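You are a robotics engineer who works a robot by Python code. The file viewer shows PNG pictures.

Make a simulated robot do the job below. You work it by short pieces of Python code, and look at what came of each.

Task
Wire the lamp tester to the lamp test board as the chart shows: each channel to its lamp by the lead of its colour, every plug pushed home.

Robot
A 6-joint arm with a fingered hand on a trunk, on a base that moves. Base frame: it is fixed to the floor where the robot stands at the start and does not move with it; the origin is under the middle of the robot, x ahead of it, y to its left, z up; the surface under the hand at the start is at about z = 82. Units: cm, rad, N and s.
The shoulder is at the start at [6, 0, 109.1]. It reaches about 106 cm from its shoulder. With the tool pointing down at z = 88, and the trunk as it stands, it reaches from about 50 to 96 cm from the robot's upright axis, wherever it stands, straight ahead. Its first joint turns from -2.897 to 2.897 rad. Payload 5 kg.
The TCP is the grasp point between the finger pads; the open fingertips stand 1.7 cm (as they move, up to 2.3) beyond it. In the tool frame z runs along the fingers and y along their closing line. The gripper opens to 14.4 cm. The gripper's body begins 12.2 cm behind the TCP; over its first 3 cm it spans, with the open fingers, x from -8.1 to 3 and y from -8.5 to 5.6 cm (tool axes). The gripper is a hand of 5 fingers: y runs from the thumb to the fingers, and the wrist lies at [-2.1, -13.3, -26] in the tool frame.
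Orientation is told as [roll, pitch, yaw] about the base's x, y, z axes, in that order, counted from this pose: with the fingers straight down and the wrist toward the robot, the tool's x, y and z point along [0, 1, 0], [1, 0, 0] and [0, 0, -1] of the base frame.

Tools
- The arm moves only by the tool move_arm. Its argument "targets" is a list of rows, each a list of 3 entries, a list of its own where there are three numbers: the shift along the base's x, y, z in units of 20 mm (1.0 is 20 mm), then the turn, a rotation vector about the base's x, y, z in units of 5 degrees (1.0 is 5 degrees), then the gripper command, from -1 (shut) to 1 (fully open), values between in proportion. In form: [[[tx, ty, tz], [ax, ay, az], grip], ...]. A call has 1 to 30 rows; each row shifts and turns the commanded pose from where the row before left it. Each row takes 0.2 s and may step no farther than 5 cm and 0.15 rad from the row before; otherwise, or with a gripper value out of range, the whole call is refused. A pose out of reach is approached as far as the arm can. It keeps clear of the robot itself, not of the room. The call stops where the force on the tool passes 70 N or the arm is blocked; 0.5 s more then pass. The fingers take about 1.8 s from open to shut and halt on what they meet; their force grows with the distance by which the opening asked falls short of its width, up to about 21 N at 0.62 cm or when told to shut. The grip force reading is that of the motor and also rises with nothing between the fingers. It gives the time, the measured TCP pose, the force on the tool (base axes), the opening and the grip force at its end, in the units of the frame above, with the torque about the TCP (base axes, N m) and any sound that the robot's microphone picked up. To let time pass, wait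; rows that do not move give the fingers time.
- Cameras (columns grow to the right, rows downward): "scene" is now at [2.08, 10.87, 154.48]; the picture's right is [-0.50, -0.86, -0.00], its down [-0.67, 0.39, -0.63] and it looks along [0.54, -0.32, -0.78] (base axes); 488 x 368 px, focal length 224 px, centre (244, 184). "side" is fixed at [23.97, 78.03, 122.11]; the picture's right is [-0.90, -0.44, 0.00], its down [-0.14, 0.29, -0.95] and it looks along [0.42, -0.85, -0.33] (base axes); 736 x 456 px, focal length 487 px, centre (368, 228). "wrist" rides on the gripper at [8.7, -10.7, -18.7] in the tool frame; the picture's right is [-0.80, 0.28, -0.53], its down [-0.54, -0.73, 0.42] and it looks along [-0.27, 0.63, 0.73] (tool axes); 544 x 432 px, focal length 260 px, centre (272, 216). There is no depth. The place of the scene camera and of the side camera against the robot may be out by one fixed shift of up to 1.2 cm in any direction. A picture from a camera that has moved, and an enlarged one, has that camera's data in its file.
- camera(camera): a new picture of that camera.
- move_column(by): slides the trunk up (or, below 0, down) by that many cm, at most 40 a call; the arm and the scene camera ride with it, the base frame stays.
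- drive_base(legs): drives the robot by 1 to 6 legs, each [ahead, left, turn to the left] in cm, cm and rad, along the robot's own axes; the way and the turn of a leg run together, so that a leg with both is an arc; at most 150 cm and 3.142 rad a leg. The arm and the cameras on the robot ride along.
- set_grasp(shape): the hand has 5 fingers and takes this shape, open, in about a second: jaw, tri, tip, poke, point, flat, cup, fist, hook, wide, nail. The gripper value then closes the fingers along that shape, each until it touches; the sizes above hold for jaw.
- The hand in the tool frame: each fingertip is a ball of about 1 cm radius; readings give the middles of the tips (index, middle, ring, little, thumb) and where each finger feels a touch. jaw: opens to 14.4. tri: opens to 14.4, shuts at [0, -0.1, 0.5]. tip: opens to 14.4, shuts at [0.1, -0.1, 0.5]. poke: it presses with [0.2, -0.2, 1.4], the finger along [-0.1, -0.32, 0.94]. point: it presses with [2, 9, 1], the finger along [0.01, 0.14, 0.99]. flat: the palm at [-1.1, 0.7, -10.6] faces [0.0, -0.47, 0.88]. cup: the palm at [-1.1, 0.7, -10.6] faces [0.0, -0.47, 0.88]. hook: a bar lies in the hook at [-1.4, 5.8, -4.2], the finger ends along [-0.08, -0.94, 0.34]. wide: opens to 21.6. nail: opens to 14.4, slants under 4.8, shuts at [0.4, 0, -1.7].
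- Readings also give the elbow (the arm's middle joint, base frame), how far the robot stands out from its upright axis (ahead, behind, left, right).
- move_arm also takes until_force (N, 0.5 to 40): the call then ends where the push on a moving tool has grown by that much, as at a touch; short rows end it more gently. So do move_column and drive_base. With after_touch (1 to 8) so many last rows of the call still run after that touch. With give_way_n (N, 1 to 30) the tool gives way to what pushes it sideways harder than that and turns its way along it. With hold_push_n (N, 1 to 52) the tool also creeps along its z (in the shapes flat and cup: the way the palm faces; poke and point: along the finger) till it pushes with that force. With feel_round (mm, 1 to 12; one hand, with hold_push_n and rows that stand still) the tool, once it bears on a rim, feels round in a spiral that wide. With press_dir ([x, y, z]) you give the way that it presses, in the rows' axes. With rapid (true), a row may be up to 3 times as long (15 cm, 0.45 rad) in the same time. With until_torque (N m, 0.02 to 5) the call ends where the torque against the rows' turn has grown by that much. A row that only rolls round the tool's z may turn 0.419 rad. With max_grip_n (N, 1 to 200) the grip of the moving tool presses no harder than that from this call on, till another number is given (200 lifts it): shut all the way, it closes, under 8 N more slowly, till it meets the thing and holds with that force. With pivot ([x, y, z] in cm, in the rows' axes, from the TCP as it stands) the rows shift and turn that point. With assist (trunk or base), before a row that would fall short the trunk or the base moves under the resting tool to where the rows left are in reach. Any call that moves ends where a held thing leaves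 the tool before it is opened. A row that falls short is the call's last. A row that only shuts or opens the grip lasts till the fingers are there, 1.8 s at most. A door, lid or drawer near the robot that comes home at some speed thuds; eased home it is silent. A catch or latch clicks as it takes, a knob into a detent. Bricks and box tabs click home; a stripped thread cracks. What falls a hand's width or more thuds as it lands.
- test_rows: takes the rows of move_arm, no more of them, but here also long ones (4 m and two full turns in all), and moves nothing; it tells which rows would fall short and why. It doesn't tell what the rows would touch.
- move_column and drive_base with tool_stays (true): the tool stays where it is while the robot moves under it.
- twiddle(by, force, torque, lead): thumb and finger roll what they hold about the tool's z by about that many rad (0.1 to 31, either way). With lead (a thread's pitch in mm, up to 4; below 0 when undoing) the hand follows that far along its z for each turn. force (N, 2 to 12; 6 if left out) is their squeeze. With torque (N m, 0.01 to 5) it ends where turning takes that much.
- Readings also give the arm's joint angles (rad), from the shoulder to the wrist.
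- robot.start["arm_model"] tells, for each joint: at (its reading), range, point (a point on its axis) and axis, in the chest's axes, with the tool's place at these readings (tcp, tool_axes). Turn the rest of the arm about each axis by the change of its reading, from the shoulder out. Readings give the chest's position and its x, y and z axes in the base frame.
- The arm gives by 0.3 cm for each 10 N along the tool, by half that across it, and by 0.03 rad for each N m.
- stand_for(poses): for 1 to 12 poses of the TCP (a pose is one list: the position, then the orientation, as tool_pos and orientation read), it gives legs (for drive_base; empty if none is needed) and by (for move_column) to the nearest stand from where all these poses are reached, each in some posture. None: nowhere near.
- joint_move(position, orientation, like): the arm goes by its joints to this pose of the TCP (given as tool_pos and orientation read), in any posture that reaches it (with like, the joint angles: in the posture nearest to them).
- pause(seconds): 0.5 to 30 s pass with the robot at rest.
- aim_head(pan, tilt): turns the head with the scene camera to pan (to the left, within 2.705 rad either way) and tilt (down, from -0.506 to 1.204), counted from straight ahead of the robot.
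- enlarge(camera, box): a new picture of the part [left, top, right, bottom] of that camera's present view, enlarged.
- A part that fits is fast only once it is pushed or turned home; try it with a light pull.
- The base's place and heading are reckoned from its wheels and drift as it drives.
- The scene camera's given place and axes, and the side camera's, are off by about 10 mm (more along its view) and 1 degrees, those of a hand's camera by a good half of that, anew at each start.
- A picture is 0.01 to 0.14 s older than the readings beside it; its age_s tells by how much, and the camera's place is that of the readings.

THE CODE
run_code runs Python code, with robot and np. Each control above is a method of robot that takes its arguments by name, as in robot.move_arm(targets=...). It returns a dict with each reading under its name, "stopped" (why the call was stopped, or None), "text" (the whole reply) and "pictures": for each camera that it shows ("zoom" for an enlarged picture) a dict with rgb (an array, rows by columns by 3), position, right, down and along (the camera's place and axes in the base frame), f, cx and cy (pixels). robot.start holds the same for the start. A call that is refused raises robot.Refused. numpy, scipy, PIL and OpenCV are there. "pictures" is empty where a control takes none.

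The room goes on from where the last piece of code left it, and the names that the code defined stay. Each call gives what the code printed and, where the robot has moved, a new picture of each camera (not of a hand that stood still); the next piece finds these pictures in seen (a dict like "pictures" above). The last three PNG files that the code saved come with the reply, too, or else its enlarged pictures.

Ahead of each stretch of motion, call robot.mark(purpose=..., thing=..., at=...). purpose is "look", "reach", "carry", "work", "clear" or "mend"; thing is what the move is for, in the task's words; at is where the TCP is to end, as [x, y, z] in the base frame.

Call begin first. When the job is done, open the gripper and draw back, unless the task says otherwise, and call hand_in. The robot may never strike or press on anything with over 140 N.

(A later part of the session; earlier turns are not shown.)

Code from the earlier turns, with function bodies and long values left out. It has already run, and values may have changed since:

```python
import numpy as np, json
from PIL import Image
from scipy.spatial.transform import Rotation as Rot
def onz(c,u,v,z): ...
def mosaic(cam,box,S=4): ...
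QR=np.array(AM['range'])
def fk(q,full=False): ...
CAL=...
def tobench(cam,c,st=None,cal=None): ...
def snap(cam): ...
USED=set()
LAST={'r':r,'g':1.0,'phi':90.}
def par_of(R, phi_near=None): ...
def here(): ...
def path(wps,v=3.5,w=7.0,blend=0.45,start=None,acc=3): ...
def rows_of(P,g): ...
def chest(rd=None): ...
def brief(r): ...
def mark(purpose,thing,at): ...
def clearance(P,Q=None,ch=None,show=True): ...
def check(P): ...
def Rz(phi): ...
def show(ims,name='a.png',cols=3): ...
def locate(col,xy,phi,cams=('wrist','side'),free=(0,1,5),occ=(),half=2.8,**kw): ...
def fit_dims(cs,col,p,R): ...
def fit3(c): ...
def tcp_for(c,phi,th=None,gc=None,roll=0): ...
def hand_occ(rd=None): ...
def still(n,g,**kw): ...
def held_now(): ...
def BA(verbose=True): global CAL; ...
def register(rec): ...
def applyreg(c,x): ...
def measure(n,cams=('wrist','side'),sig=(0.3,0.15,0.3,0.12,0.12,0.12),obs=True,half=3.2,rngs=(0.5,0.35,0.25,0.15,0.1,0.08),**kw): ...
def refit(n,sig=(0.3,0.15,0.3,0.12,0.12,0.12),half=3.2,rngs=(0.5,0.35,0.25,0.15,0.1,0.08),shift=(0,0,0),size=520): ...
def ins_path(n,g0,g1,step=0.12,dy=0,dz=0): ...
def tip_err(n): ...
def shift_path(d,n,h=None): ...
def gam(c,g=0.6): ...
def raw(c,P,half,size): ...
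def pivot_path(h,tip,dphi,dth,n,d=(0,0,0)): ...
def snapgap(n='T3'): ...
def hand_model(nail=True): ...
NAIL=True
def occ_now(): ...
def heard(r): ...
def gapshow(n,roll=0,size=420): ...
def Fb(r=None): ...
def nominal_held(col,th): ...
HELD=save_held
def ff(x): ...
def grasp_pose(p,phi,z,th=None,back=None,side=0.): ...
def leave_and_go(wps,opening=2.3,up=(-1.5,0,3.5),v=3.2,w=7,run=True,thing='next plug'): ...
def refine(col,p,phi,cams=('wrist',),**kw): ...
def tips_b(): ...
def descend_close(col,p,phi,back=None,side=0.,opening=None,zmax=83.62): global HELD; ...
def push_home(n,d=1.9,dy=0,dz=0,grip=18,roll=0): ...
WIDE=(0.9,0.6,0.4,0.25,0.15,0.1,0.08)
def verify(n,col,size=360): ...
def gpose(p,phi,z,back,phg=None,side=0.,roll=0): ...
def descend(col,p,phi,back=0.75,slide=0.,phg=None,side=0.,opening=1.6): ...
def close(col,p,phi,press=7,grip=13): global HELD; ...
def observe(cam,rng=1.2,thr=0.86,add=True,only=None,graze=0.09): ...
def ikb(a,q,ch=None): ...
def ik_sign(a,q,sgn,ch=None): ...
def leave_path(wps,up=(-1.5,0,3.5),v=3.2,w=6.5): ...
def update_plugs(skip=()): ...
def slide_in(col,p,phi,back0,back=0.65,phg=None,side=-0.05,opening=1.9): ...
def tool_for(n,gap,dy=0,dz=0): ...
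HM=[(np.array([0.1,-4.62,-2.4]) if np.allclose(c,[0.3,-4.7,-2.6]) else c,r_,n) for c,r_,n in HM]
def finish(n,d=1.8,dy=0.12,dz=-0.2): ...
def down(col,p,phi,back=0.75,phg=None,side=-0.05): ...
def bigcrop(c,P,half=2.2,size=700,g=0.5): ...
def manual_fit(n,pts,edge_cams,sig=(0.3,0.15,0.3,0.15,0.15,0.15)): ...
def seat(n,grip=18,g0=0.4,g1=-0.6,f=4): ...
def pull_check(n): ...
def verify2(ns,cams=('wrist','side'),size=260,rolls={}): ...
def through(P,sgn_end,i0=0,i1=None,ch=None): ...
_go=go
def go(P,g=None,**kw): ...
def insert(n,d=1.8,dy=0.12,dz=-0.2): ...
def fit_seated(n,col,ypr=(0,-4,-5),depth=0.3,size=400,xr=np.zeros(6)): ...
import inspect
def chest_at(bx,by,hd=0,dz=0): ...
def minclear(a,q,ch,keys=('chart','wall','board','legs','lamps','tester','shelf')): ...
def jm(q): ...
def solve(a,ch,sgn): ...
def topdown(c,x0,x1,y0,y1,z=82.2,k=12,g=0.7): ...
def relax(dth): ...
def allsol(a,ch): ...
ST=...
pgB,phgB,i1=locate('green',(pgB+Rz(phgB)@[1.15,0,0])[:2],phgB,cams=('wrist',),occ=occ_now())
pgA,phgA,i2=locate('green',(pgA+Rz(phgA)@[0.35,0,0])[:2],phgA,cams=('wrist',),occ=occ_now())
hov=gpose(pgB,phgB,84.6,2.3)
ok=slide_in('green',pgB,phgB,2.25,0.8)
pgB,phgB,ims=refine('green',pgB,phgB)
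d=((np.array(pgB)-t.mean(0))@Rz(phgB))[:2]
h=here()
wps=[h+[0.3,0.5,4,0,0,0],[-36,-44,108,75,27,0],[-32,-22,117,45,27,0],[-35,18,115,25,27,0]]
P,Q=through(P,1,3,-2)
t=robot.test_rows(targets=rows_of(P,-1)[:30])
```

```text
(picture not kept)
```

```python
from scipy.interpolate import PchipInterpolator
def pose_of(q,ch,phi_near):
    cp,cR=ch; p,R=fk(q); return np.r_[cR@p+cp,par_of(cR@R,phi_near)]
def pick_sol(a,sgn,ch,qn=None):
    S=[q for q in allsol(np.array(a,float),ch) if q[5]*sgn>0 and -2.87<q[4]<0.2 and q[6]>0]
    if not S: print('no solution',a); return None
    return S[0] if qn is None else min(S,key=lambda q:np.abs(q-qn).sum())
def jpath(wps,start=None,v=4.2,w=0.13,acc=3,ch=None,verbose=True):
    """wps: list of (pose, sign of q6) or joint vectors; a smooth joint-space curve through them, cut into rows"""
    ch=ch or chest()
    if start is None: a0=here(); q0=ikb(a0,np.array(LAST['r']['joint angles']),ch)[0]
    else: a0,q0=start
    Qw=[q0]
    for x in wps: Qw.append(np.array(x) if len(x)==7 else pick_sol(x[0],x[1],ch,Qw[-1]))
    Qw=np.array(Qw)
    def cost(qa,qb):
        (pa,Ra),(pb_,Rb)=fk(qa),fk(qb); return max(np.linalg.norm(pa-pb_)/v,np.linalg.norm(Rot.from_matrix(Rb@Ra.T).as_rotvec())/w,np.abs(qa-qb).max()/0.16)
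    s=np.r_[0,np.cumsum([sum(cost(a+(b-a)*k/6,a+(b-a)*(k+1)/6) for k in range(6)) for a,b in zip(Qw[:-1],Qw[1:])])]
    f=PchipInterpolator(s,Qw); u=np.linspace(0,s[-1],200); Qf=f(u)
    S=np.r_[0,np.cumsum([cost(a,b) for a,b in zip(Qf[:-1],Qf[1:])])]; n=1
    while True:
        pr=np.minimum(1,np.minimum(np.arange(1,n+1),np.arange(n,0,-1))/acc)
        if pr.sum()>=S[-1]: break
        n+=1
    Q=f(np.interp(np.r_[0,np.cumsum(pr)/pr.sum()*S[-1]],S,u)); P=[np.array(a0,float)]
    for q in Q[1:]: P.append(pose_of(q,ch,P[-1][3]))
    P=np.array(P)
    if verbose:
        m=np.minimum(Q-QR[:,0],QR[:,1]-Q)[1:,[0,1,3,4,5,6]]
        print('rows',len(P)-1,'margin',m.min().round(2),'joint',[1,2,4,5,6,7][m.min(0).argmin()],'tilt',P[:,4].min().round(),P[:,4].max().round(),'roll',P[:,5].min().round(),P[:,5].max().round()); clearance(P,Q,ch)
    return P,Q
h=here()
wps=[(h+[0.3,0.5,5,0,0,0],-1),([-34,-47,99,52,15,0],-1),([-28,-27,108,15,8,0],1),([-35,16,113,15,25,0],1)]
P,Q=jpath(wps)
print(np.c_[P,Q[:,[0,1,3,4,5,6]]][::2].round(2))
print(robot.test_rows(targets=rows_of(P,-1)[:30])['text'][:300]); show([np.zeros((10,10,3),np.uint8)])
```

```text
rows 34 margin 0.01 joint 4 tilt 7.0 27.0 roll -23.0 8.0
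clear: [(0.1, 'thumbtip', 'table', 0), (0.2, 'indextip', 'table', 0), (0.4, 'thumb', 'table', 0), (1.2, 'index', 'table', 0), (1.5, 'curled', 'table', 0)]
[[-42.05 -51.4   81.54  91.98  26.64  -0.4    1.33   0.49   2.18  -1.91  -1.19   1.55]
 [-41.83 -50.91  85.65  92.48  26.82  -0.73   1.32   0.39   2.19  -1.92  -1.26   1.65]
 [-40.65 -49.66  92.37  81.92  23.74   5.34   1.25   0.1    2.3   -1.99  -1.17   1.96]
 [-38.82 -47.57  95.89  67.74  19.04   7.68   1.14  -0.17   2.43  -2.09  -0.97   2.24]
 [-35.56 -46.71  98.36  54.33  15.58   2.59   1.    -0.37   2.54  -2.17  -0.7    2.46]
 [-29.46 -48.19 101.08  48.2   14.43  -7.31   0.82  -0.39   2.55  -2.13  -0.38   2.45]
 [-24.11 -49.45 105.16  41.3   15.92 -17.1    0.65  -0.39   2.53  -1.99  -0.07   2.31]
 [-21.27 -49.76 108.58  32.16  18.4  -22.55   0.49  -0.4    2.51  -1.8    0.25   2.13]
 [-20.93 -48.28 109.89  22.93  19.49 -21.95   0.31  -0.4    2.47  -1.6    0.56   1.94]
 [-22.49 -43.84 109.    16.52  17.16 -15.84   0.13  -0.4    2.43  -1.39   0.88   1.74]
 [-25.17 -36.43 107.56  14.13  12.17  -7.11  -0.06  -0.4    2.38  -1.21   1.17   1.57]
 [-27.66 -28.55 107.65  14.65   8.28  -0.67  -0.25  -0.4    2.32  -1.12   1.41   1.49]
 [-29.11 -20.61 109.48  16.03   7.33   2.04  -0.47  -0.37   2.24  -1.12   1.61   1.5 ]
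 [-30.38 -12.53 110.81  16.08   6.68   3.5   -0.68  -0.28   2.12  -1.13   1.78   1.57]
 [-31.56  -4.38 111.68  15.45   7.76   3.1   -0.87  -0.15   1.98  -1.17   1.92   1.67]
 [-32.78   3.8  112.19  14.84  11.95   1.5   -1.04  -0.     1.84  -1.23   2.02   1.81]
 [-34.17  11.96 112.64  14.71  19.81   0.14  -1.21   0.15   1.69  -1.32   2.09   1.98]
 [-35.    16.   113.    15.    25.     0.    -1.28   0.22   1.63  -1.37   2.11   2.07]]
every row is in reach
fingertips at the last pose, as now bent (base frame): [[46.5, 11.8, 113.5], [43.7, 13.6, 119.8], [41.3, 14.2, 120.2], [39.5, 14.3, 120.7], [46.6, 14.7, 113.9]]
at 288 s; pictures: scene, wrist, side, a.png
```

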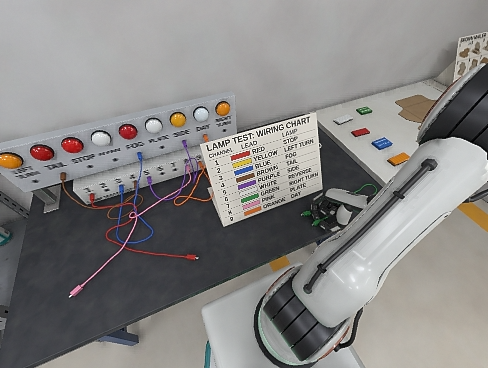

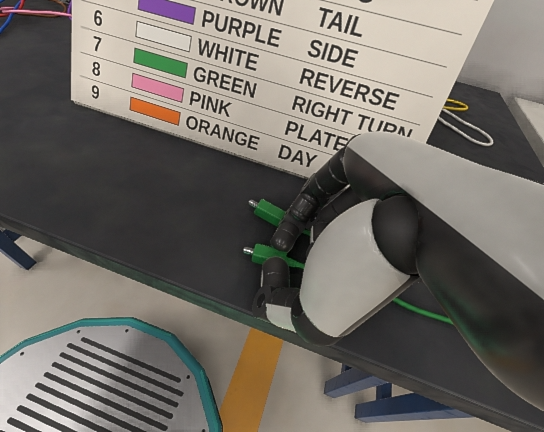

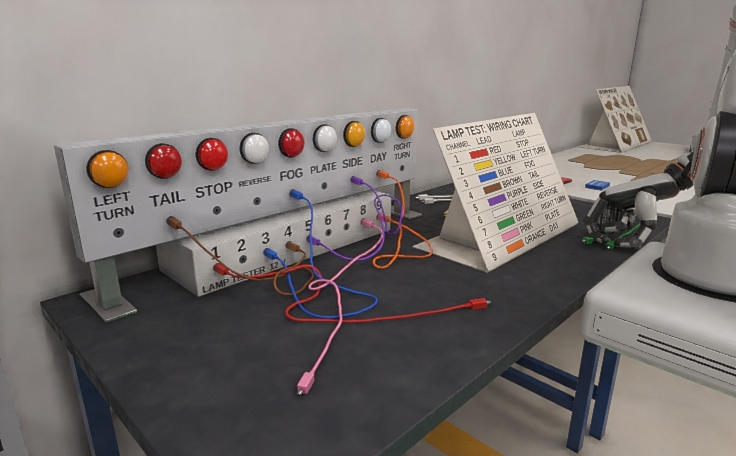

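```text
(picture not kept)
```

```python
wps=[(h+[0.3,0.5,5,0,0,0],-1),([-34,-48,103,52,13,0],-1),([-29,-26,110,15,8,0],1),([-35,17,113,15,25,0],1)]
P,Q=jpath(wps)
if np.min(QR[3,1]-Q[:,3])>0.07:
    mark('carry','green lead',P[-1]); r=go(P,-1)
    m=mosaic('side',[330,180,680,400],S=3); Image.fromarray(m['rgb']).save('a.png')
```

```text
rows 36 margin 0.09 joint 4 tilt 6.0 27.0 roll -29.0 10.0
clear: [(0.1, 'thumbtip', 'table', 0), (0.2, 'indextip', 'table', 0), (0.4, 'thumb', 'table', 0), (1.2, 'index', 'table', 0), (1.5, 'curled', 'table', 0)]
t 291.8 stopped: None | pose [-29.239 -48.212 104.95   50.493  14.037  -6.99 ] | F [ 0.349 -0.09  -0.1  ] w 0.81 gf 12.9 | q [0.829, -0.433, 0.0, 2.47, -2.292, -0.518, 2.655]
ENDED SHORT by 66.0
at 292 s; pictures: scene, wrist, side, a.png
```

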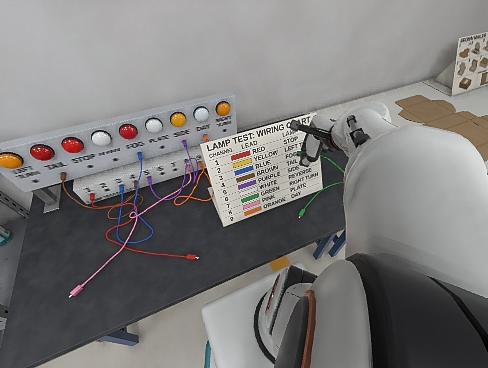

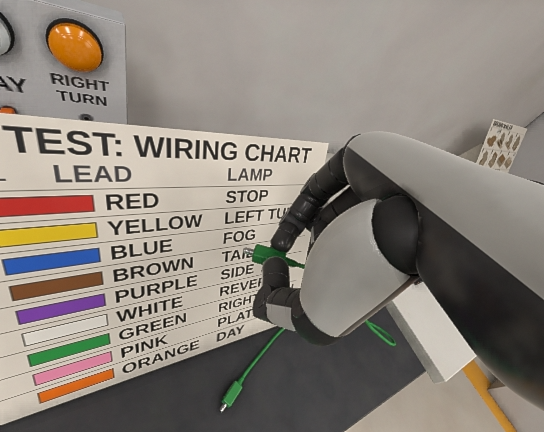

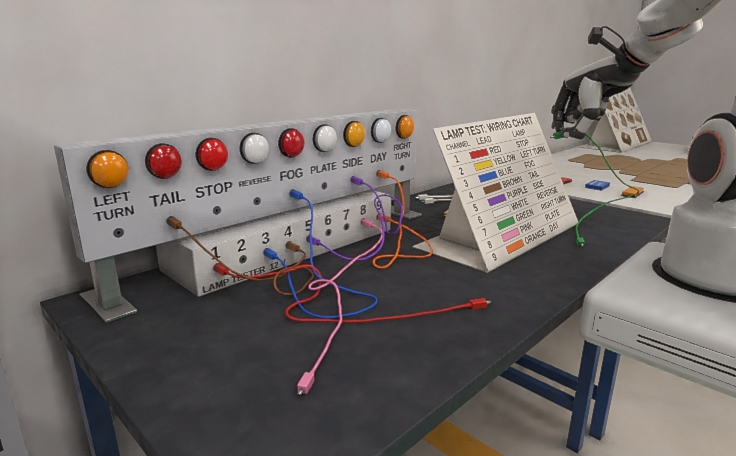

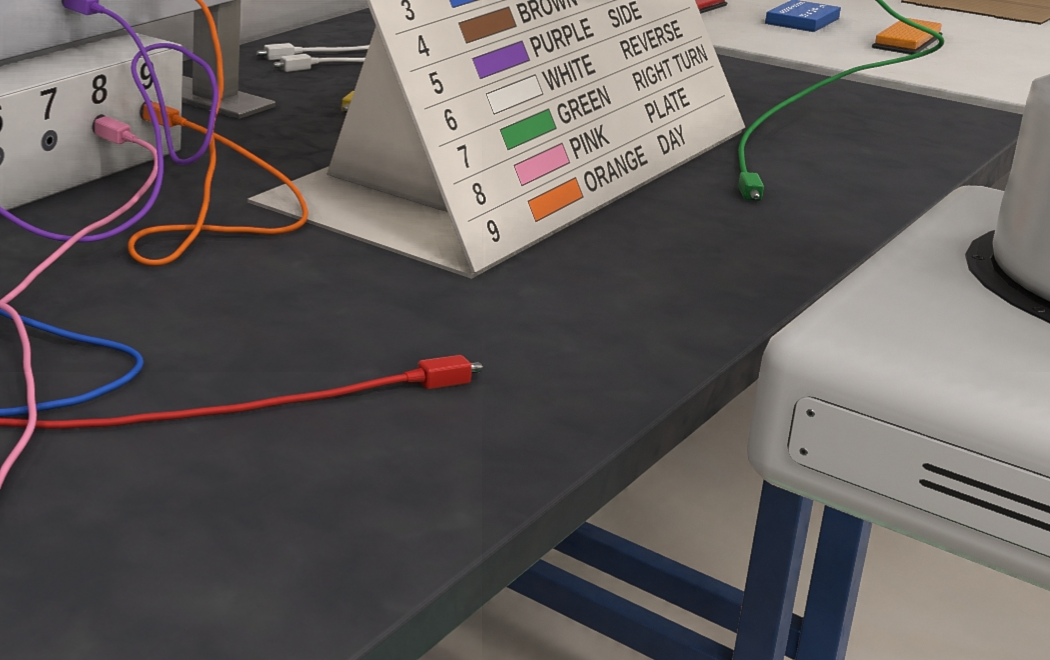

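```python
print(LAST['r']['text'][:1500]); print(np.c_[P,Q[:,[0,1,3,4,5,6]]][8:22].round(2))
```

```text
clock: 291.8
tool_pos: [32.74, -37.17, 104.95]
orientation: [0.245, -0.122, -1.026]
contact_force: [0.3, -0.2, -0.1]
wrist_torque: [-0.02, -0.01, 0.01]
gripper_width: 0.81
grasp_force: 12.9
shape: nail
fingertips: [[0.35, 1.4, -1.56], [-1.16, -0.31, -8.43], [-3.6, -0.64, -9.31], [-5.14, -0.71, -9.97], [0.3, -1.56, -1.93]]
touch: [[0.33, 0.74, -1.62], -, -, -, [0.3, -0.58, -1.76]]
joint angles: [0.829, -0.433, 0.0, 2.47, -2.292, -0.518, 2.655]
elbow: [1.88, 7.39, 142.77]
out of reach, approached as far as the arm can: row 1 (row 1: the arm would meet the robot's body; short by 2.5 cm and 0.087 rad)
joints allow a turn about the tool's z of: [0.0, -4.189]
trunk travel left (down, up): [-50.0, 9.0]
robot x, y, heading: [0.46, -0.8, -0.334]
stands out: [47.6, 31.9, 31.9, 34.1]
chest position: [0.79, -0.72, 109.12]
chest axes: [[0.9453, -0.3262, 0.0], [0.3262, 0.9453, 0.0], [0.0, 0.0, 1.0]]
head pan, tilt: [-0.4, 0.899]
[[-37.58 -48.05 100.72  57.5   13.8    6.43   1.05  -0.36   2.44  -2.28  -0.87   2.58]
 [-34.84 -47.96 102.66  52.48  13.     1.27   0.96  -0.43   2.47  -2.33  -0.73   2.69]
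 [-31.   -48.18 104.2   51.    13.34  -4.45   0.87  -0.44   2.47  -2.32  -0.58   2.68]
 [-27.37 -48.37 106.2   49.44  14.43 -10.43   0.79  -0.44   2.47  -2.27  -0.43   2.63]
 [-24.04 -48.54 108.61  47.02  16.08 -16.42   0.71  -0.44   2.47  -2.2   -0.28   2.56]
 [-21.36 -48.7  111.08  43.55  18.13 -21.67   0.63  -0.44   2.46  -2.12  -0.12   2.47]
 [-19.47 -48.85 113.3   39.11  20.37 -25.66   0.55  -0.44   2.45  -2.02   0.04   2.37]
 [-18.36 -48.91 115.01  34.    22.53 -28.11   0.47  -0.44   2.44  -1.92   0.2    2.26]
 [-17.96 -48.76 116.06  28.68  24.21 -28.9    0.39  -0.44   2.43  -1.82   0.36   2.16]
 [-18.18 -48.23 116.33  23.7   24.99 -28.03   0.31  -0.44   2.42  -1.71   0.51   2.04]
 [-18.93 -47.12 115.86  19.53  24.59 -25.67   0.23  -0.44   2.4   -1.6    0.67   1.93]
 [-20.11 -45.26 114.75  16.4   22.92 -22.05   0.15  -0.44   2.39  -1.5    0.83   1.82]
 [-21.66 -42.51 113.24  14.38  20.15 -17.44   0.06  -0.44   2.37  -1.39   0.99   1.71]
 [-23.43 -39.09 111.74  13.44  16.81 -12.51  -0.03  -0.44   2.35  -1.3    1.14   1.62]]
at 292 s; pictures: none, as the robot has not moved
```

```python
def _go(P,g=None,**kw):
    g=LAST['g'] if g is None else g
    rows=rows_of(P,g)
    nch=int(np.ceil(len(rows)/30)); k=int(np.ceil(len(rows)/nch))
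    for i in range(0,len(rows),k):
        r=robot.move_arm(targets=rows[i:i+k],**kw); LAST['r']=r; LAST['g']=rows[min(i+k,len(rows))-1][2]; LAST['phi']=P[min(i+k,len(rows))][3]
        if 'out of reach' in r['text']: print([l for l in r['text'].split('\n') if 'out of reach' in l]); r['stopped']=r['stopped'] or 'short'
        if r['stopped']: break
    brief(r); return r
def test(P):
    idx=np.unique(np.round(np.linspace(0,len(P)-1,min(len(P),31))).astype(int))
    t=robot.test_rows(targets=rows_of(P[idx],-1))['text'].split('\n')[0]; print('test:',t[:330]); return t.startswith('every')
wps=[np.array([0.45,-0.30,0,2.40,-1.85,0.22,2.2]),([-28,-24,108,15,8,0],1),([-35,17,113,15,25,0],1)]
P,Q=jpath(wps); test(P)
print(np.c_[P,Q[:,[0,1,3,4,5,6]]][::2].round(2)); show([np.zeros((10,10,3),np.uint8)])
```

```text
rows 26 margin 0.1 joint 4 tilt 6.0 25.0 roll -24.0 3.0
clear: [(2.6, 'indextip', 'chart', 5), (2.8, 'thumbtip', 'chart', 6), (3.6, 'index', 'chart', 4), (3.6, 'thumb', 'chart', 7)]
test: every row is in reach
[[-29.24 -48.21 104.95  50.49  14.04  -6.99   0.83  -0.43   2.47  -2.28  -0.52   2.64]
 [-25.42 -48.85 106.19  48.36  15.55 -11.99   0.76  -0.39   2.46  -2.19  -0.36   2.55]
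 [-19.58 -49.56 108.17  41.74  17.98 -19.14   0.6   -0.32   2.43  -2.    -0.05   2.35]
 [-16.31 -48.79 110.44  33.36  20.18 -23.27   0.42  -0.3    2.4   -1.82   0.27   2.17]
 [-16.09 -46.28 111.7   24.39  21.57 -22.7    0.24  -0.31   2.37  -1.62   0.58   1.98]
 [-18.6  -41.43 110.56  17.68  19.4  -16.66   0.06  -0.33   2.35  -1.42   0.9    1.79]
 [-22.59 -34.51 108.61  14.72  14.31  -8.38  -0.12  -0.35   2.33  -1.25   1.19   1.64]
 [-26.55 -27.28 107.73  14.44   9.36  -1.72  -0.3   -0.37   2.3   -1.15   1.42   1.55]
 [-29.43 -19.6  108.8   15.83   7.04   1.29  -0.51  -0.36   2.24  -1.13   1.63   1.54]
 [-31.42 -11.66 110.19  16.27   5.92   2.7   -0.72  -0.27   2.13  -1.14   1.81   1.59]
 [-32.83  -3.57 111.38  15.94   6.96   2.45  -0.9   -0.14   1.99  -1.18   1.95   1.68]
 [-33.81   4.64 112.18  15.36  11.38   1.11  -1.07   0.01   1.83  -1.24   2.05   1.81]
 [-34.59  12.88 112.71  14.96  19.6    0.03  -1.22   0.16   1.67  -1.33   2.11   1.97]
 [-35.    17.   113.    15.    25.     0.01  -1.29   0.24   1.59  -1.38   2.12   2.06]]
at 292 s; pictures: scene, wrist, side, a.png
```

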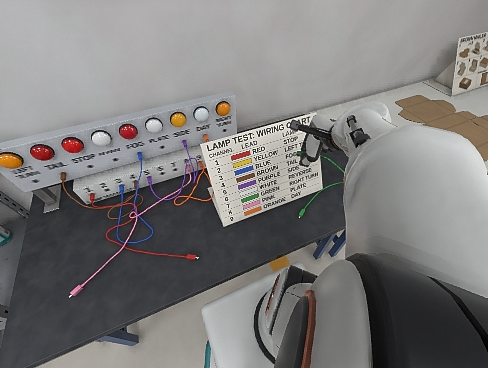

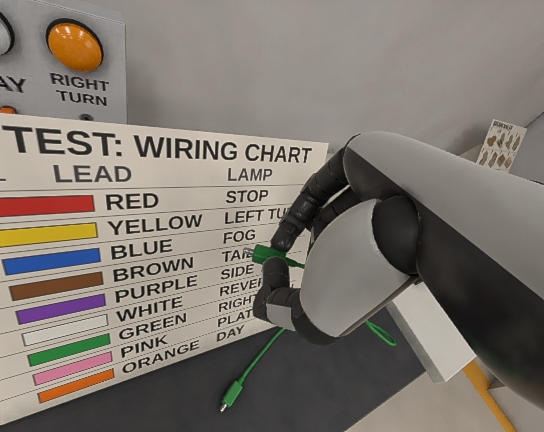

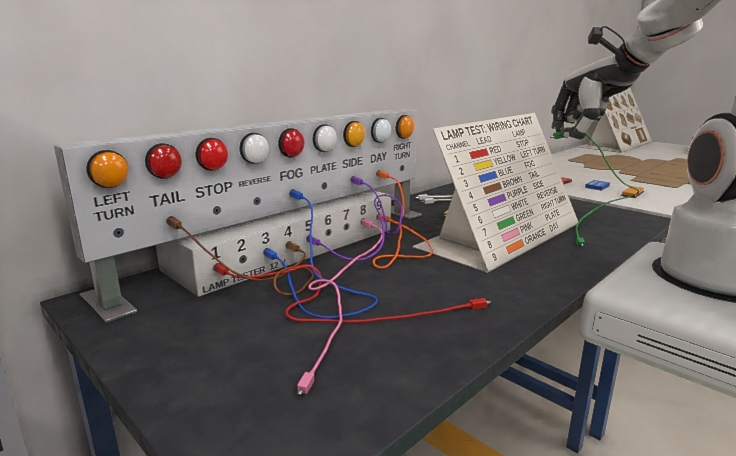

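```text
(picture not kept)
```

```python
HM0=list(HM)
def with_plug(on=True):
    global HM
    HM=hand_model(NAIL)+([(HELD['pc']+HELD['Rc'][:,0]*x,r_,'plug') for x,r_ in((-1,0.8),(0,0.8),(1,0.8),(2.1,0.3))] if on else [])
with_plug()
wps=[np.array([0.45,-0.36,0,2.39,-1.85,0.22,2.2]),([-28,-24,109,15,8,0],1),([-35,17,113,15,25,0],1)]
P,Q=jpath(wps)
if test(P):
    mark('carry','green lead',P[-1]); r=go(P,-1)
m=mosaic('side',[330,180,680,400],S=3); Image.fromarray(m['rgb']).save('a.png')
```

```text
rows 27 margin 0.1 joint 4 tilt 6.0 25.0 roll -27.0 3.0
clear: [(3.9, 'plug', 'chart', 4)]
test: would fall short: row 5, 6, 7, 8, 9, 10, 11, 12, 13, 14, 17, 18, 19, 20, 21, 22, 23, 24, 25, 26, 27 (row 5: the arm can't take that pose from this posture; short by 1.7 cm and 0.052 rad; another posture of the arm reaches the last pose; with assist the robot looks for a place from which the rows are in reach)
at 292 s; pictures: scene, wrist, side, a.png
```

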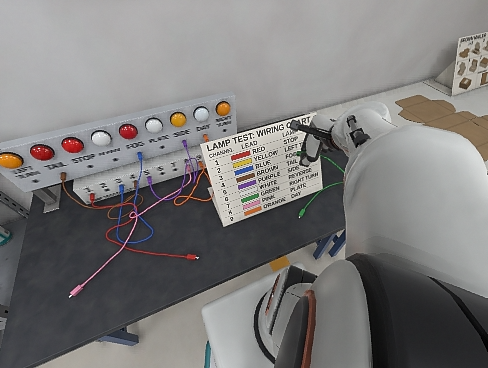

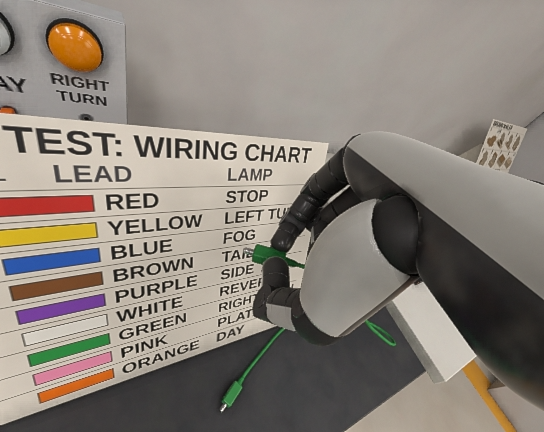

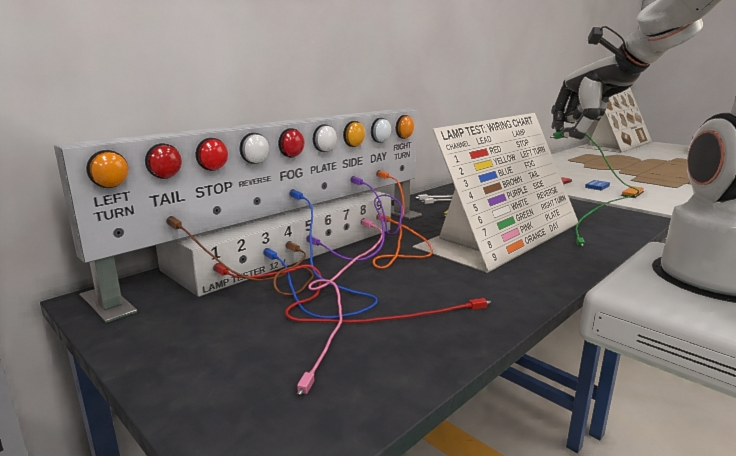

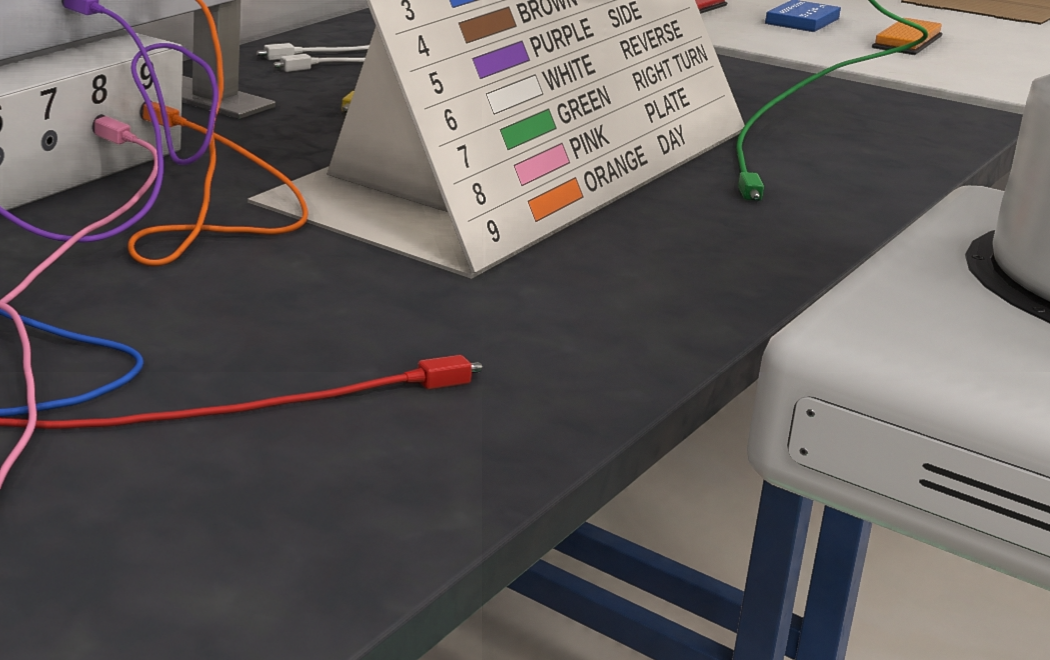

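```python
cands=[]
for q2 in(-0.33,-0.35):
  for q4 in (2.38,2.40):
    for v in(4.2,3.9,3.6):
        wps=[np.array([0.45,q2,0,q4,-1.85,0.22,2.2]),np.array([-0.36,-0.37,0,2.27,-1.14,1.48,1.54]),np.array([-1.29,0.24,0,1.59,-1.38,2.12,2.06])]
        P,Q=jpath(wps,v=v,verbose=False); c=clearance(P,Q,show=False); c=c[0][0] if c else 4
        i=np.abs(Q[:,5]).argmin(); print(q2,q4,v,len(P),c,Q[i,5].round(2),end=' '); ok=test(P) if len(P)<=31 else False
        if ok: cands.append((min(c,3.2)+10*abs(Q[i,5]),P,Q))
show([np.zeros((10,10,3),np.uint8)])
```

```text
-0.33 2.38 4.2 27 3.1 -0.06 test: would fall short: row 5 (row 5: joint 6 at its end (1 is at the shoulder); short by 1.7 cm and 0.052 rad; another posture of the arm reaches the last pose; with assist the robot looks for a place from which the rows are in reach)
-0.33 2.38 3.9 29 3.3 0.06 test: would fall short: row 5, 6, 7, 8, 9, 10, 11, 12, 13, 17, 18, 19, 20, 21, 22, 23, 24, 25, 26, 27, 28 (row 5: the arm can't take that pose from this posture; short by 1.5 cm and 0.052 rad; another posture of the arm reaches the last pose; with assist the robot looks for a place from which the rows are in reach)
-0.33 2.38 3.6 30 3.3 0.05 test: would fall short: row 5 (row 5: the arm can't take that pose from this posture; short by 1.0 cm and 0.035 rad; another posture of the arm reaches the last pose; with assist the robot looks for a place from which the rows are in reach)
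-0.33 2.4 4.2 27 2.7 -0.05 test: every row is in reach
-0.33 2.4 3.9 28 2.7 -0.06 test: every row is in reach
-0.33 2.4 3.6 30 2.6 0.07 test: would fall short: row 5 (row 5: joint 6 at its end (1 is at the shoulder); short by 1.1 cm and 0.035 rad; another posture of the arm reaches the last pose; with assist the robot looks for a place from which the rows are in reach)
-0.35 2.38 4.2 27 3.8 -0.06 test: would fall short: row 5 (row 5: joint 6 at its end (1 is at the shoulder); short by 1.7 cm and 0.052 rad; another posture of the arm reaches the last pose; with assist the robot looks for a place from which the rows are in reach)
-0.35 2.38 3.9 29 3.9 0.06 test: would fall short: row 5, 6, 7, 8, 9, 10, 11, 12, 13, 17, 18, 19, 20, 21, 22, 23, 24, 25, 26, 27, 28 (row 5: the arm can't take that pose from this posture; short by 1.4 cm and 0.035 rad; another posture of the arm reaches the last pose; with assist the robot looks for a place from which the rows are in reach)
-0.35 2.38 3.6 30 4.0 0.04 test: would fall short: row 5 (row 5: joint 6 at its end (1 is at the shoulder); short by 0.8 cm and 0.017 rad; another posture of the arm reaches the last pose; with assist the robot looks for a place from which the rows are in reach)
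-0.35 2.4 4.2 27 3.4 -0.05 test: every row is in reach
-0.35 2.4 3.9 28 3.4 -0.06 test: would fall short: row 5 (row 5: joint 6 at its end (1 is at the shoulder); short by 1.5 cm and 0.052 rad; another posture of the arm reaches the last pose; with assist the robot looks for a place from which the rows are in reach)
-0.35 2.4 3.6 30 3.5 0.06 test: would fall short: row 5, 6, 7, 8, 9, 10, 11, 12, 13, 14, 18, 19, 20, 21, 22, 23, 24, 25, 26, 27, 28, 29 (row 5: the arm can't take that pose from this posture; short by 1.4 cm and 0.052 rad; another posture of the arm reaches the last pose; with assist the robot looks for a place from which the rows are in reach)
at 292 s; pictures: scene, wrist, side, a.png
```

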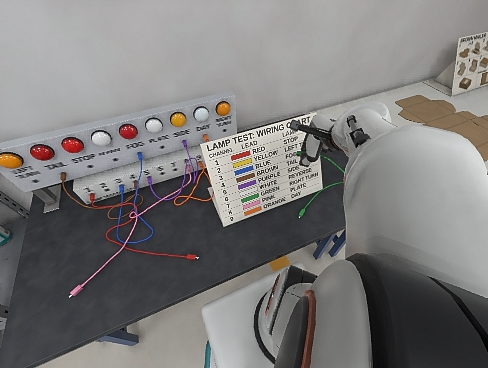

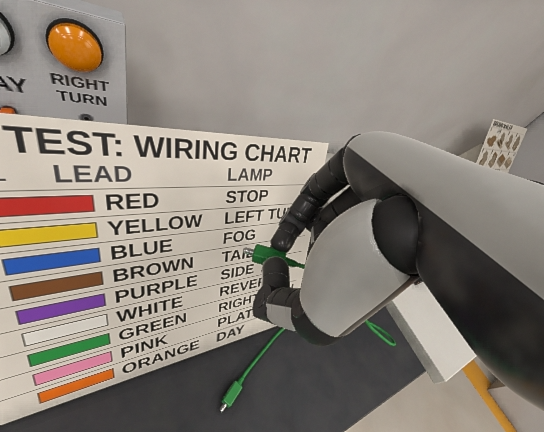

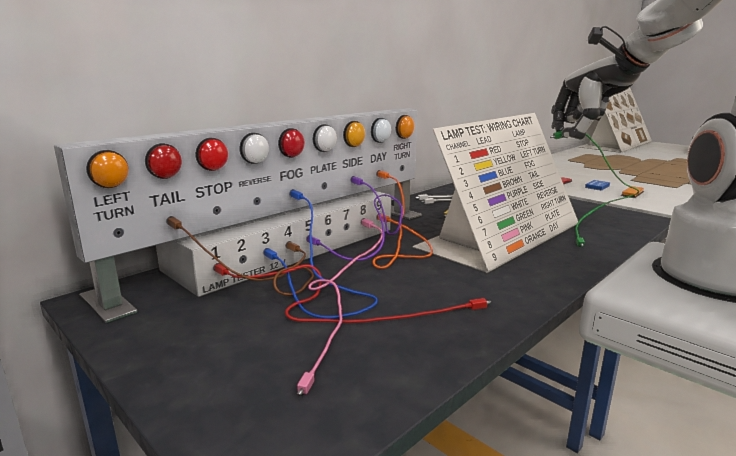

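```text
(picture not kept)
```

```python
cands=[]
for v,dq in((4.2,0),(3.9,0),(3.7,0)):
    wps=[np.array([0.68,-0.38,0,2.44,-1.80,-0.22,2.1]),np.array([0.4,-0.36,0,2.40,-1.5,0.32,1.85]),np.array([-0.36,-0.37,0,2.27,-1.14,1.48,1.54]),np.array([-1.29,0.24,0,1.59,-1.38,2.12,2.06])]
    P,Q=jpath(wps,v=v); i=np.abs(Q[:,5]).argmin(); print(Q[i-1:i+2,5]); ok=test(P)
    if ok: cands.append((abs(Q[i,5]),P,Q))
print(P[::2].round(1)); show([np.zeros((10,10,3),np.uint8)])
```

```text
rows 27 margin 0.1 joint 4 tilt 8.0 25.0 roll -23.0 3.0
clear: [(2.8, 'plug', 'chart', 11)]
[-0.13   0.029  0.187]
test: every row is in reach
rows 28 margin 0.1 joint 4 tilt 8.0 25.0 roll -23.0 3.0
clear: [(2.8, 'plug', 'chart', 11)]
[-0.128  0.031  0.19 ]
test: every row is in reach
rows 29 margin 0.1 joint 4 tilt 8.0 25.0 roll -23.0 3.0
clear: [(2.8, 'plug', 'chart', 11)]
[-0.133  0.026  0.184]
test: every row is in reach
[[-29.2 -48.2 105.   50.5  14.   -7. ]
 [-27.1 -48.3 106.   52.1  14.5 -10.8]
 [-22.4 -49.  108.7  50.9  15.  -19. ]
 [-18.9 -49.4 111.   40.9  17.9 -23. ]
 [-17.8 -47.9 111.6  30.9  20.  -21.8]
 [-18.3 -44.2 111.   23.4  19.8 -17.5]
 [-20.6 -38.6 109.5  17.9  16.9 -11. ]
 [-23.8 -32.1 108.4  15.1  12.8  -4.9]
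 [-26.6 -25.4 108.7  14.7   9.7  -0.7]
 [-28.6 -18.5 110.   15.8   8.6   1.5]
 [-30.6 -11.6 111.1  15.8   7.6   2.9]
 [-32.4  -4.5 112.   15.2   7.9   3. ]
 [-33.7   2.6 112.5  14.6  10.6   2. ]
 [-34.6   9.9 112.8  14.5  16.5   0.7]
 [-34.9  16.  113.1  15.   23.5   0.2]]
at 292 s; pictures: scene, wrist, side, a.png
```

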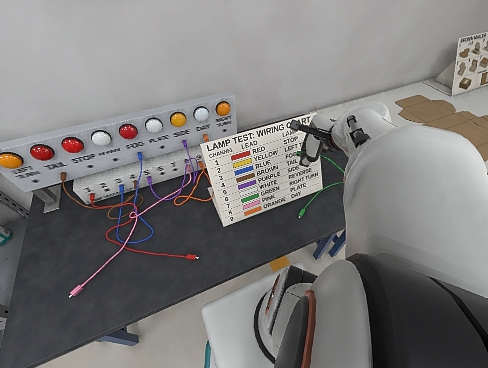

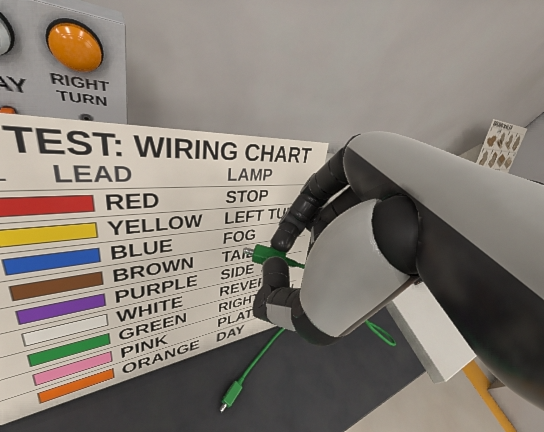

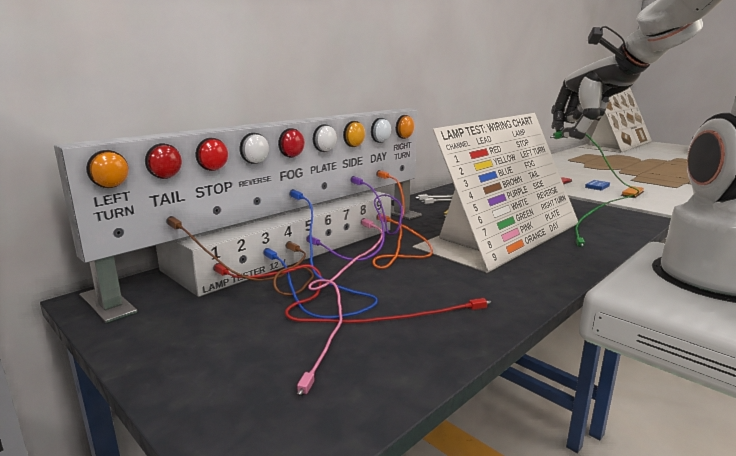

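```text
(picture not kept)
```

```python
P,Q=cands[0][1:]
mark('carry','green lead',P[-1]); r=go(P,-1)
m=mosaic('side',[330,180,680,400],S=3); Image.fromarray(m['rgb']).save('a.png')
```

```text
t 299.4 stopped: None | pose [-35.     17.236 113.14   15.084  25.096   0.401] | F [-0.231  0.661 -1.1  ] w 0.8 gf 12.8 | q [-1.29, 0.236, 0.0, 1.588, -1.377, 2.122, 2.058]
at 300 s; pictures: scene, wrist, side, a.png
```

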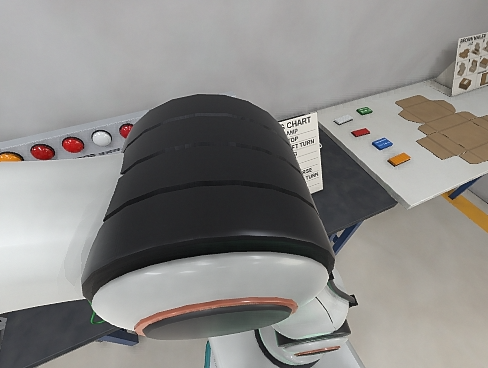

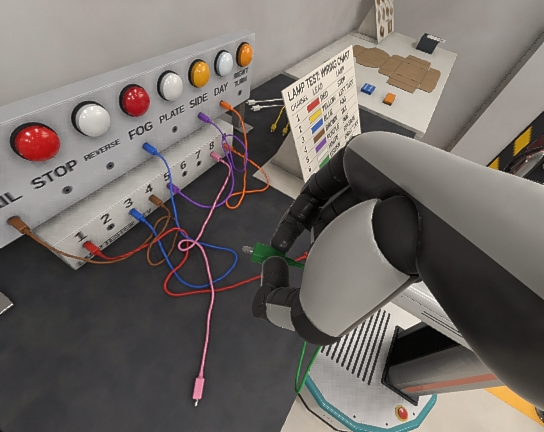

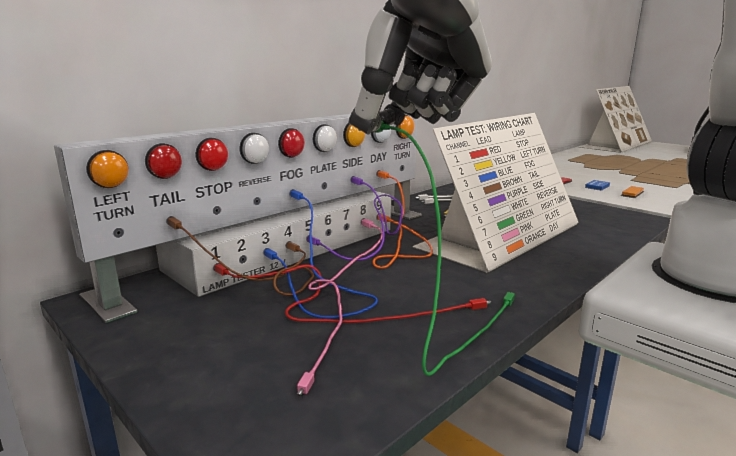

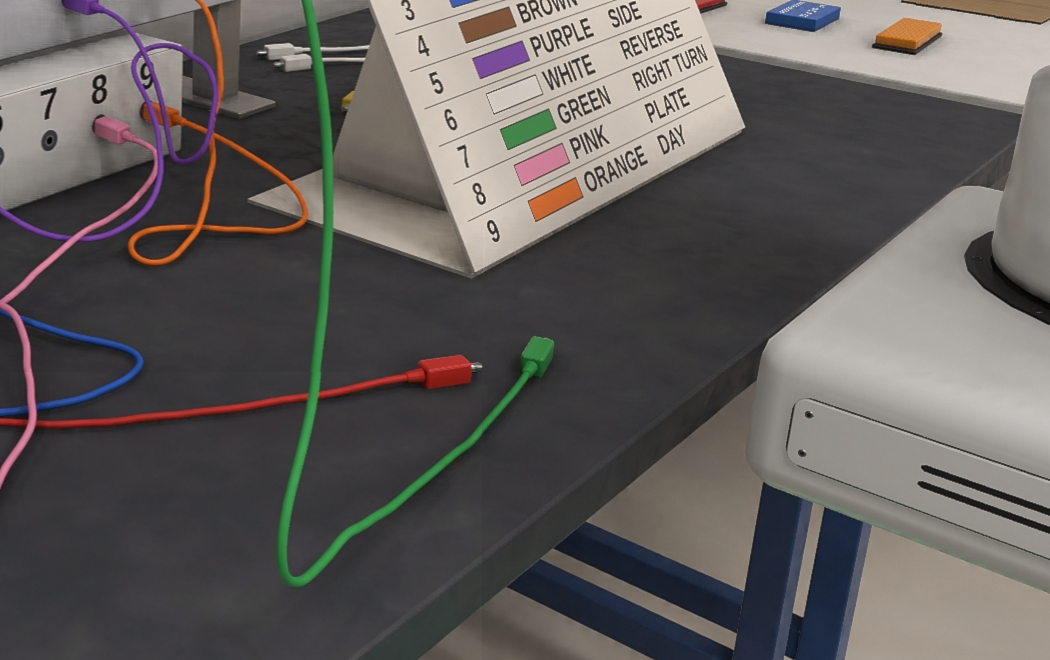

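```python
sd=tobench('side',snap('side')); g0=onz(sd,509,298,82.6); print(g0)
pgA,phgA,i1=locate('green',g0[:2],-70,cams=('side',),rngs=WIDE); show(i1)
print(onz(sd,330+470/3,180+445/3,82.2),onz(sd,330+350/3,180+535/3,82.2))
ch=chest(); TH=26; ROLL=0
for ph in(-110,-100,-90,-80,-70,-60,-50,-40,-30):
    a=gpose(pgA,ph,83.3,0.8); print(ph,[(q.round(2)[[0,1,3,4,5,6]].tolist(),minclear(a,q,ch)[0]) for q in allsol(a,ch)])
```

```text
[-39.013 -12.466  82.6  ]
fit green n [56] inl 1.0 moved [-0.37  -0.068 -0.064]
  -> [-39.203 -12.141  82.6  ] -73.7
[-41.372  -1.645  82.2  ] [-41.766   9.25   82.2  ]
-110 [([-0.43, 0.58, 2.0, -2.49, -1.58, 1.29], 7.4), ([-0.43, 0.58, 1.99, -0.28, 1.58, -2.79], 7.4)]
-100 [([-0.5, 0.57, 2.0, -2.56, -1.59, 1.23], 8.2), ([-0.5, 0.57, 2.0, -0.36, 1.59, -2.85], 8.2)]
-90 [([-0.57, 0.56, 2.02, -2.64, -1.58, 1.17], 9.0), ([-0.57, 0.56, 2.02, -0.43, 1.58, -2.9], 9.0)]
-80 [([-0.64, 0.55, 2.05, -2.72, -1.56, 1.11], 9.8), ([-0.64, 0.55, 2.05, -0.5, 1.56, -2.95], 9.8)]
-70 [([-0.71, 0.53, 2.09, -2.81, -1.53, 1.04], 9.8), ([-0.71, 0.53, 2.09, -0.57, 1.53, -3.0], 9.8)]
-60 []
-50 []
-40 []
-30 []
at 300 s; pictures: a.png
```

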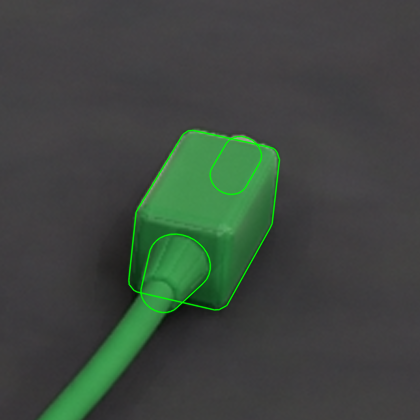

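```python
TH=27; ROLL=-6
pre=tool_for('T7',1.2,0,0.3); print(pre)
P=path([[-20,5,100,8,26,-3],pre+[-4,1.8,2.5,0,0,0],pre],v=3.6,w=5.6); Q=check(P)
with_plug(False); o=clearance(np.array([tool_for('T7',-1.0)]),Q[-1:])
if test(P):
    mark('carry','green lead plug',pre); r=go(P,-1)
    observe('wrist',rng=1.2); BA(False); print(CAL['stand'][ST])
    measure('T7')
```

```text
[ -3.976 -10.59   85.634  -1.348  26.807  -6.   ]
rows 16 ik err 0.0 min|q6| 1.33 max dq 0.08 q end [-0.544  0.694  0.     1.696 -1.374  1.326  2.544]
clear: [(1.2, 'plug', 'tester', 16), (1.5, 'index', 'plugs', 16), (1.5, 'indextip', 'plugs', 16), (3.3, 'thumbtip', 'tester', 16), (3.4, 'indextip', 'tester', 16), (3.5, 'thumb', 'tester', 16), (3.8, 'plug', 'plugs', 16), (3.9, 'index', 'tester', 16), (3.9, 'plug', 'table', 16)]
clear: [(0.4, 'index', 'plugs', 0), (0.4, 'indextip', 'plugs', 0), (1.1, 'thumbtip', 'tester', 0), (1.2, 'indextip', 'tester', 0), (1.3, 'thumb', 'tester', 0), (1.7, 'index', 'tester', 0), (2.5, 'camera', 'lamps', 0), (2.9, 'curled', 'plugs', 0), (3.7, 'thumb', 'plugs', 0)]
test: every row is in reach
t 303.9 stopped: None | pose [ -4.122 -10.558  85.71   -1.36   26.585  -6.073] | F [-0.967  1.251 -0.5  ] w 0.7 gf 13.0 | q [-0.548, 0.691, 0.0, 1.696, -1.372, 1.333, 2.536]
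wrist sees ['T6', 'T7', 'L6', 'L9']
[76.172 -1.323 -0.    -0.338]
wrist sees ['T6', 'T7', 'L6', 'L9']
reg [-0.    -0.004  0.007  0.001 -0.001  0.   ]
fit green n [70, 15] inl 0.89 moved [-0.006 -0.053 -0.041  0.011  0.019 -0.001]
tip - socket [-1.254 -0.006  0.292] yaw,pitch(down),roll [ -0.205   1.292 -10.641] pc [ 0.843 -0.034 -0.746]
at 304 s; pictures: scene, wrist, side, a.png
```

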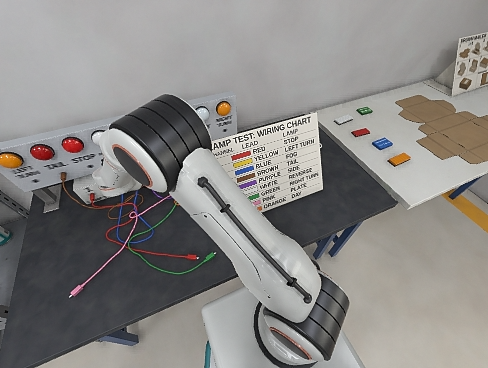

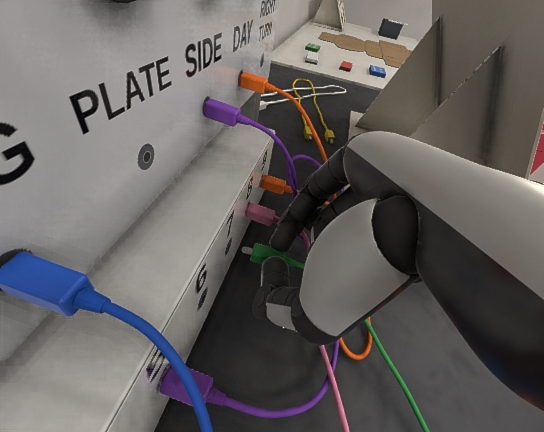

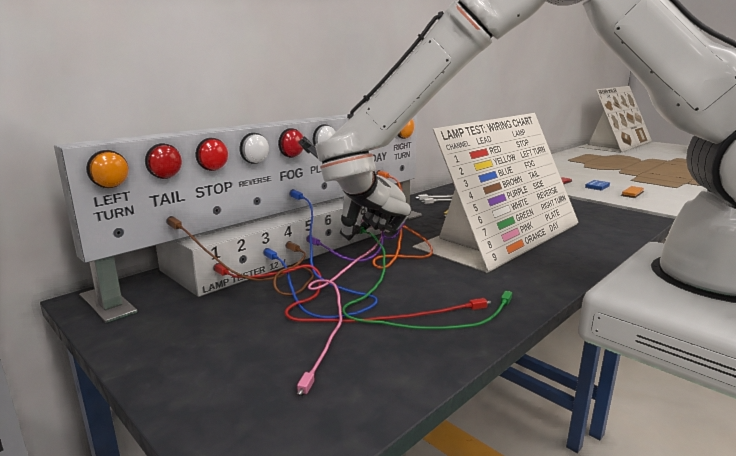

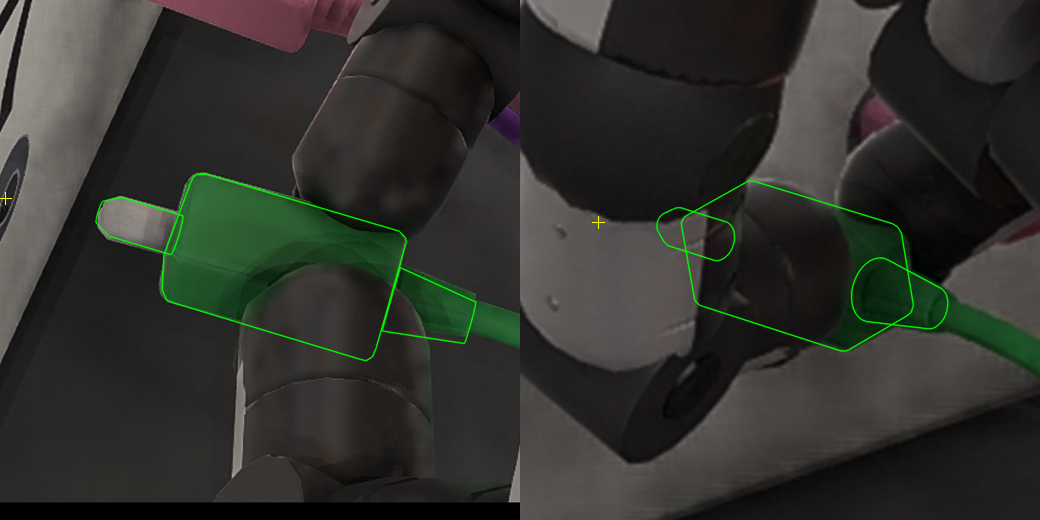

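```python
s=insert('T7',dy=0.2); print(s,USED)
```

```text
t 306.5 stopped: stopped in row 10: the force on the tool changed by as much as was asked; the commanded pose now lies on the row's line, as far along as the tool got | pose [ -2.456 -10.475  85.26   -1.15   27.788  -6.131] | F [-0.04  -1.392  1.1  ] w 0.59 gf 18.6 | q [-0.538, 0.724, 0.0, 1.662, -1.393, 1.321, 2.557]
tip by arm [ 0.295  0.061 -0.101] [0.48, 1.31, -1.44] [0.33, -1.5, -1.8] [[0.33, 0.7, -1.43], None, None, None, [0.17, -0.51, -1.4]]
t 308.3 stopped: None | pose [ -1.286 -10.424  85.29   -1.493  27.96   -6.073] | F [-19.172  -1.548   4.6  ] w 0.76 gf 18.6 | q [-0.529, 0.754, 0.0, 1.609, -1.389, 1.335, 2.527]
['heard: snap'] [0.45, 1.35, -1.58] [0.11, -1.44, -1.88] [[0.1, 0.67, -1.18], None, None, None, [-0.18, -0.63, -1.35]]
t 309.3 stopped: None | pose [ -1.461 -10.38   85.28   -1.15   27.96   -6.016] | F [ 3.57  -1.713  3.1  ] w 0.63 gf 17.7 | q [-0.532, 0.742, 0.0, 1.632, -1.395, 1.325, 2.543]
pull [ 3.57  -1.713  3.1  ] [] [0.45, 1.35, -1.58] [0.2, -1.41, -1.8]
True {'T5', 'T9', 'T1', 'T8', 'T7', 'L2', 'T4', 'L7', 'L8', 'T3', 'L5'}
at 309 s; pictures: scene, wrist, side, a.png
```

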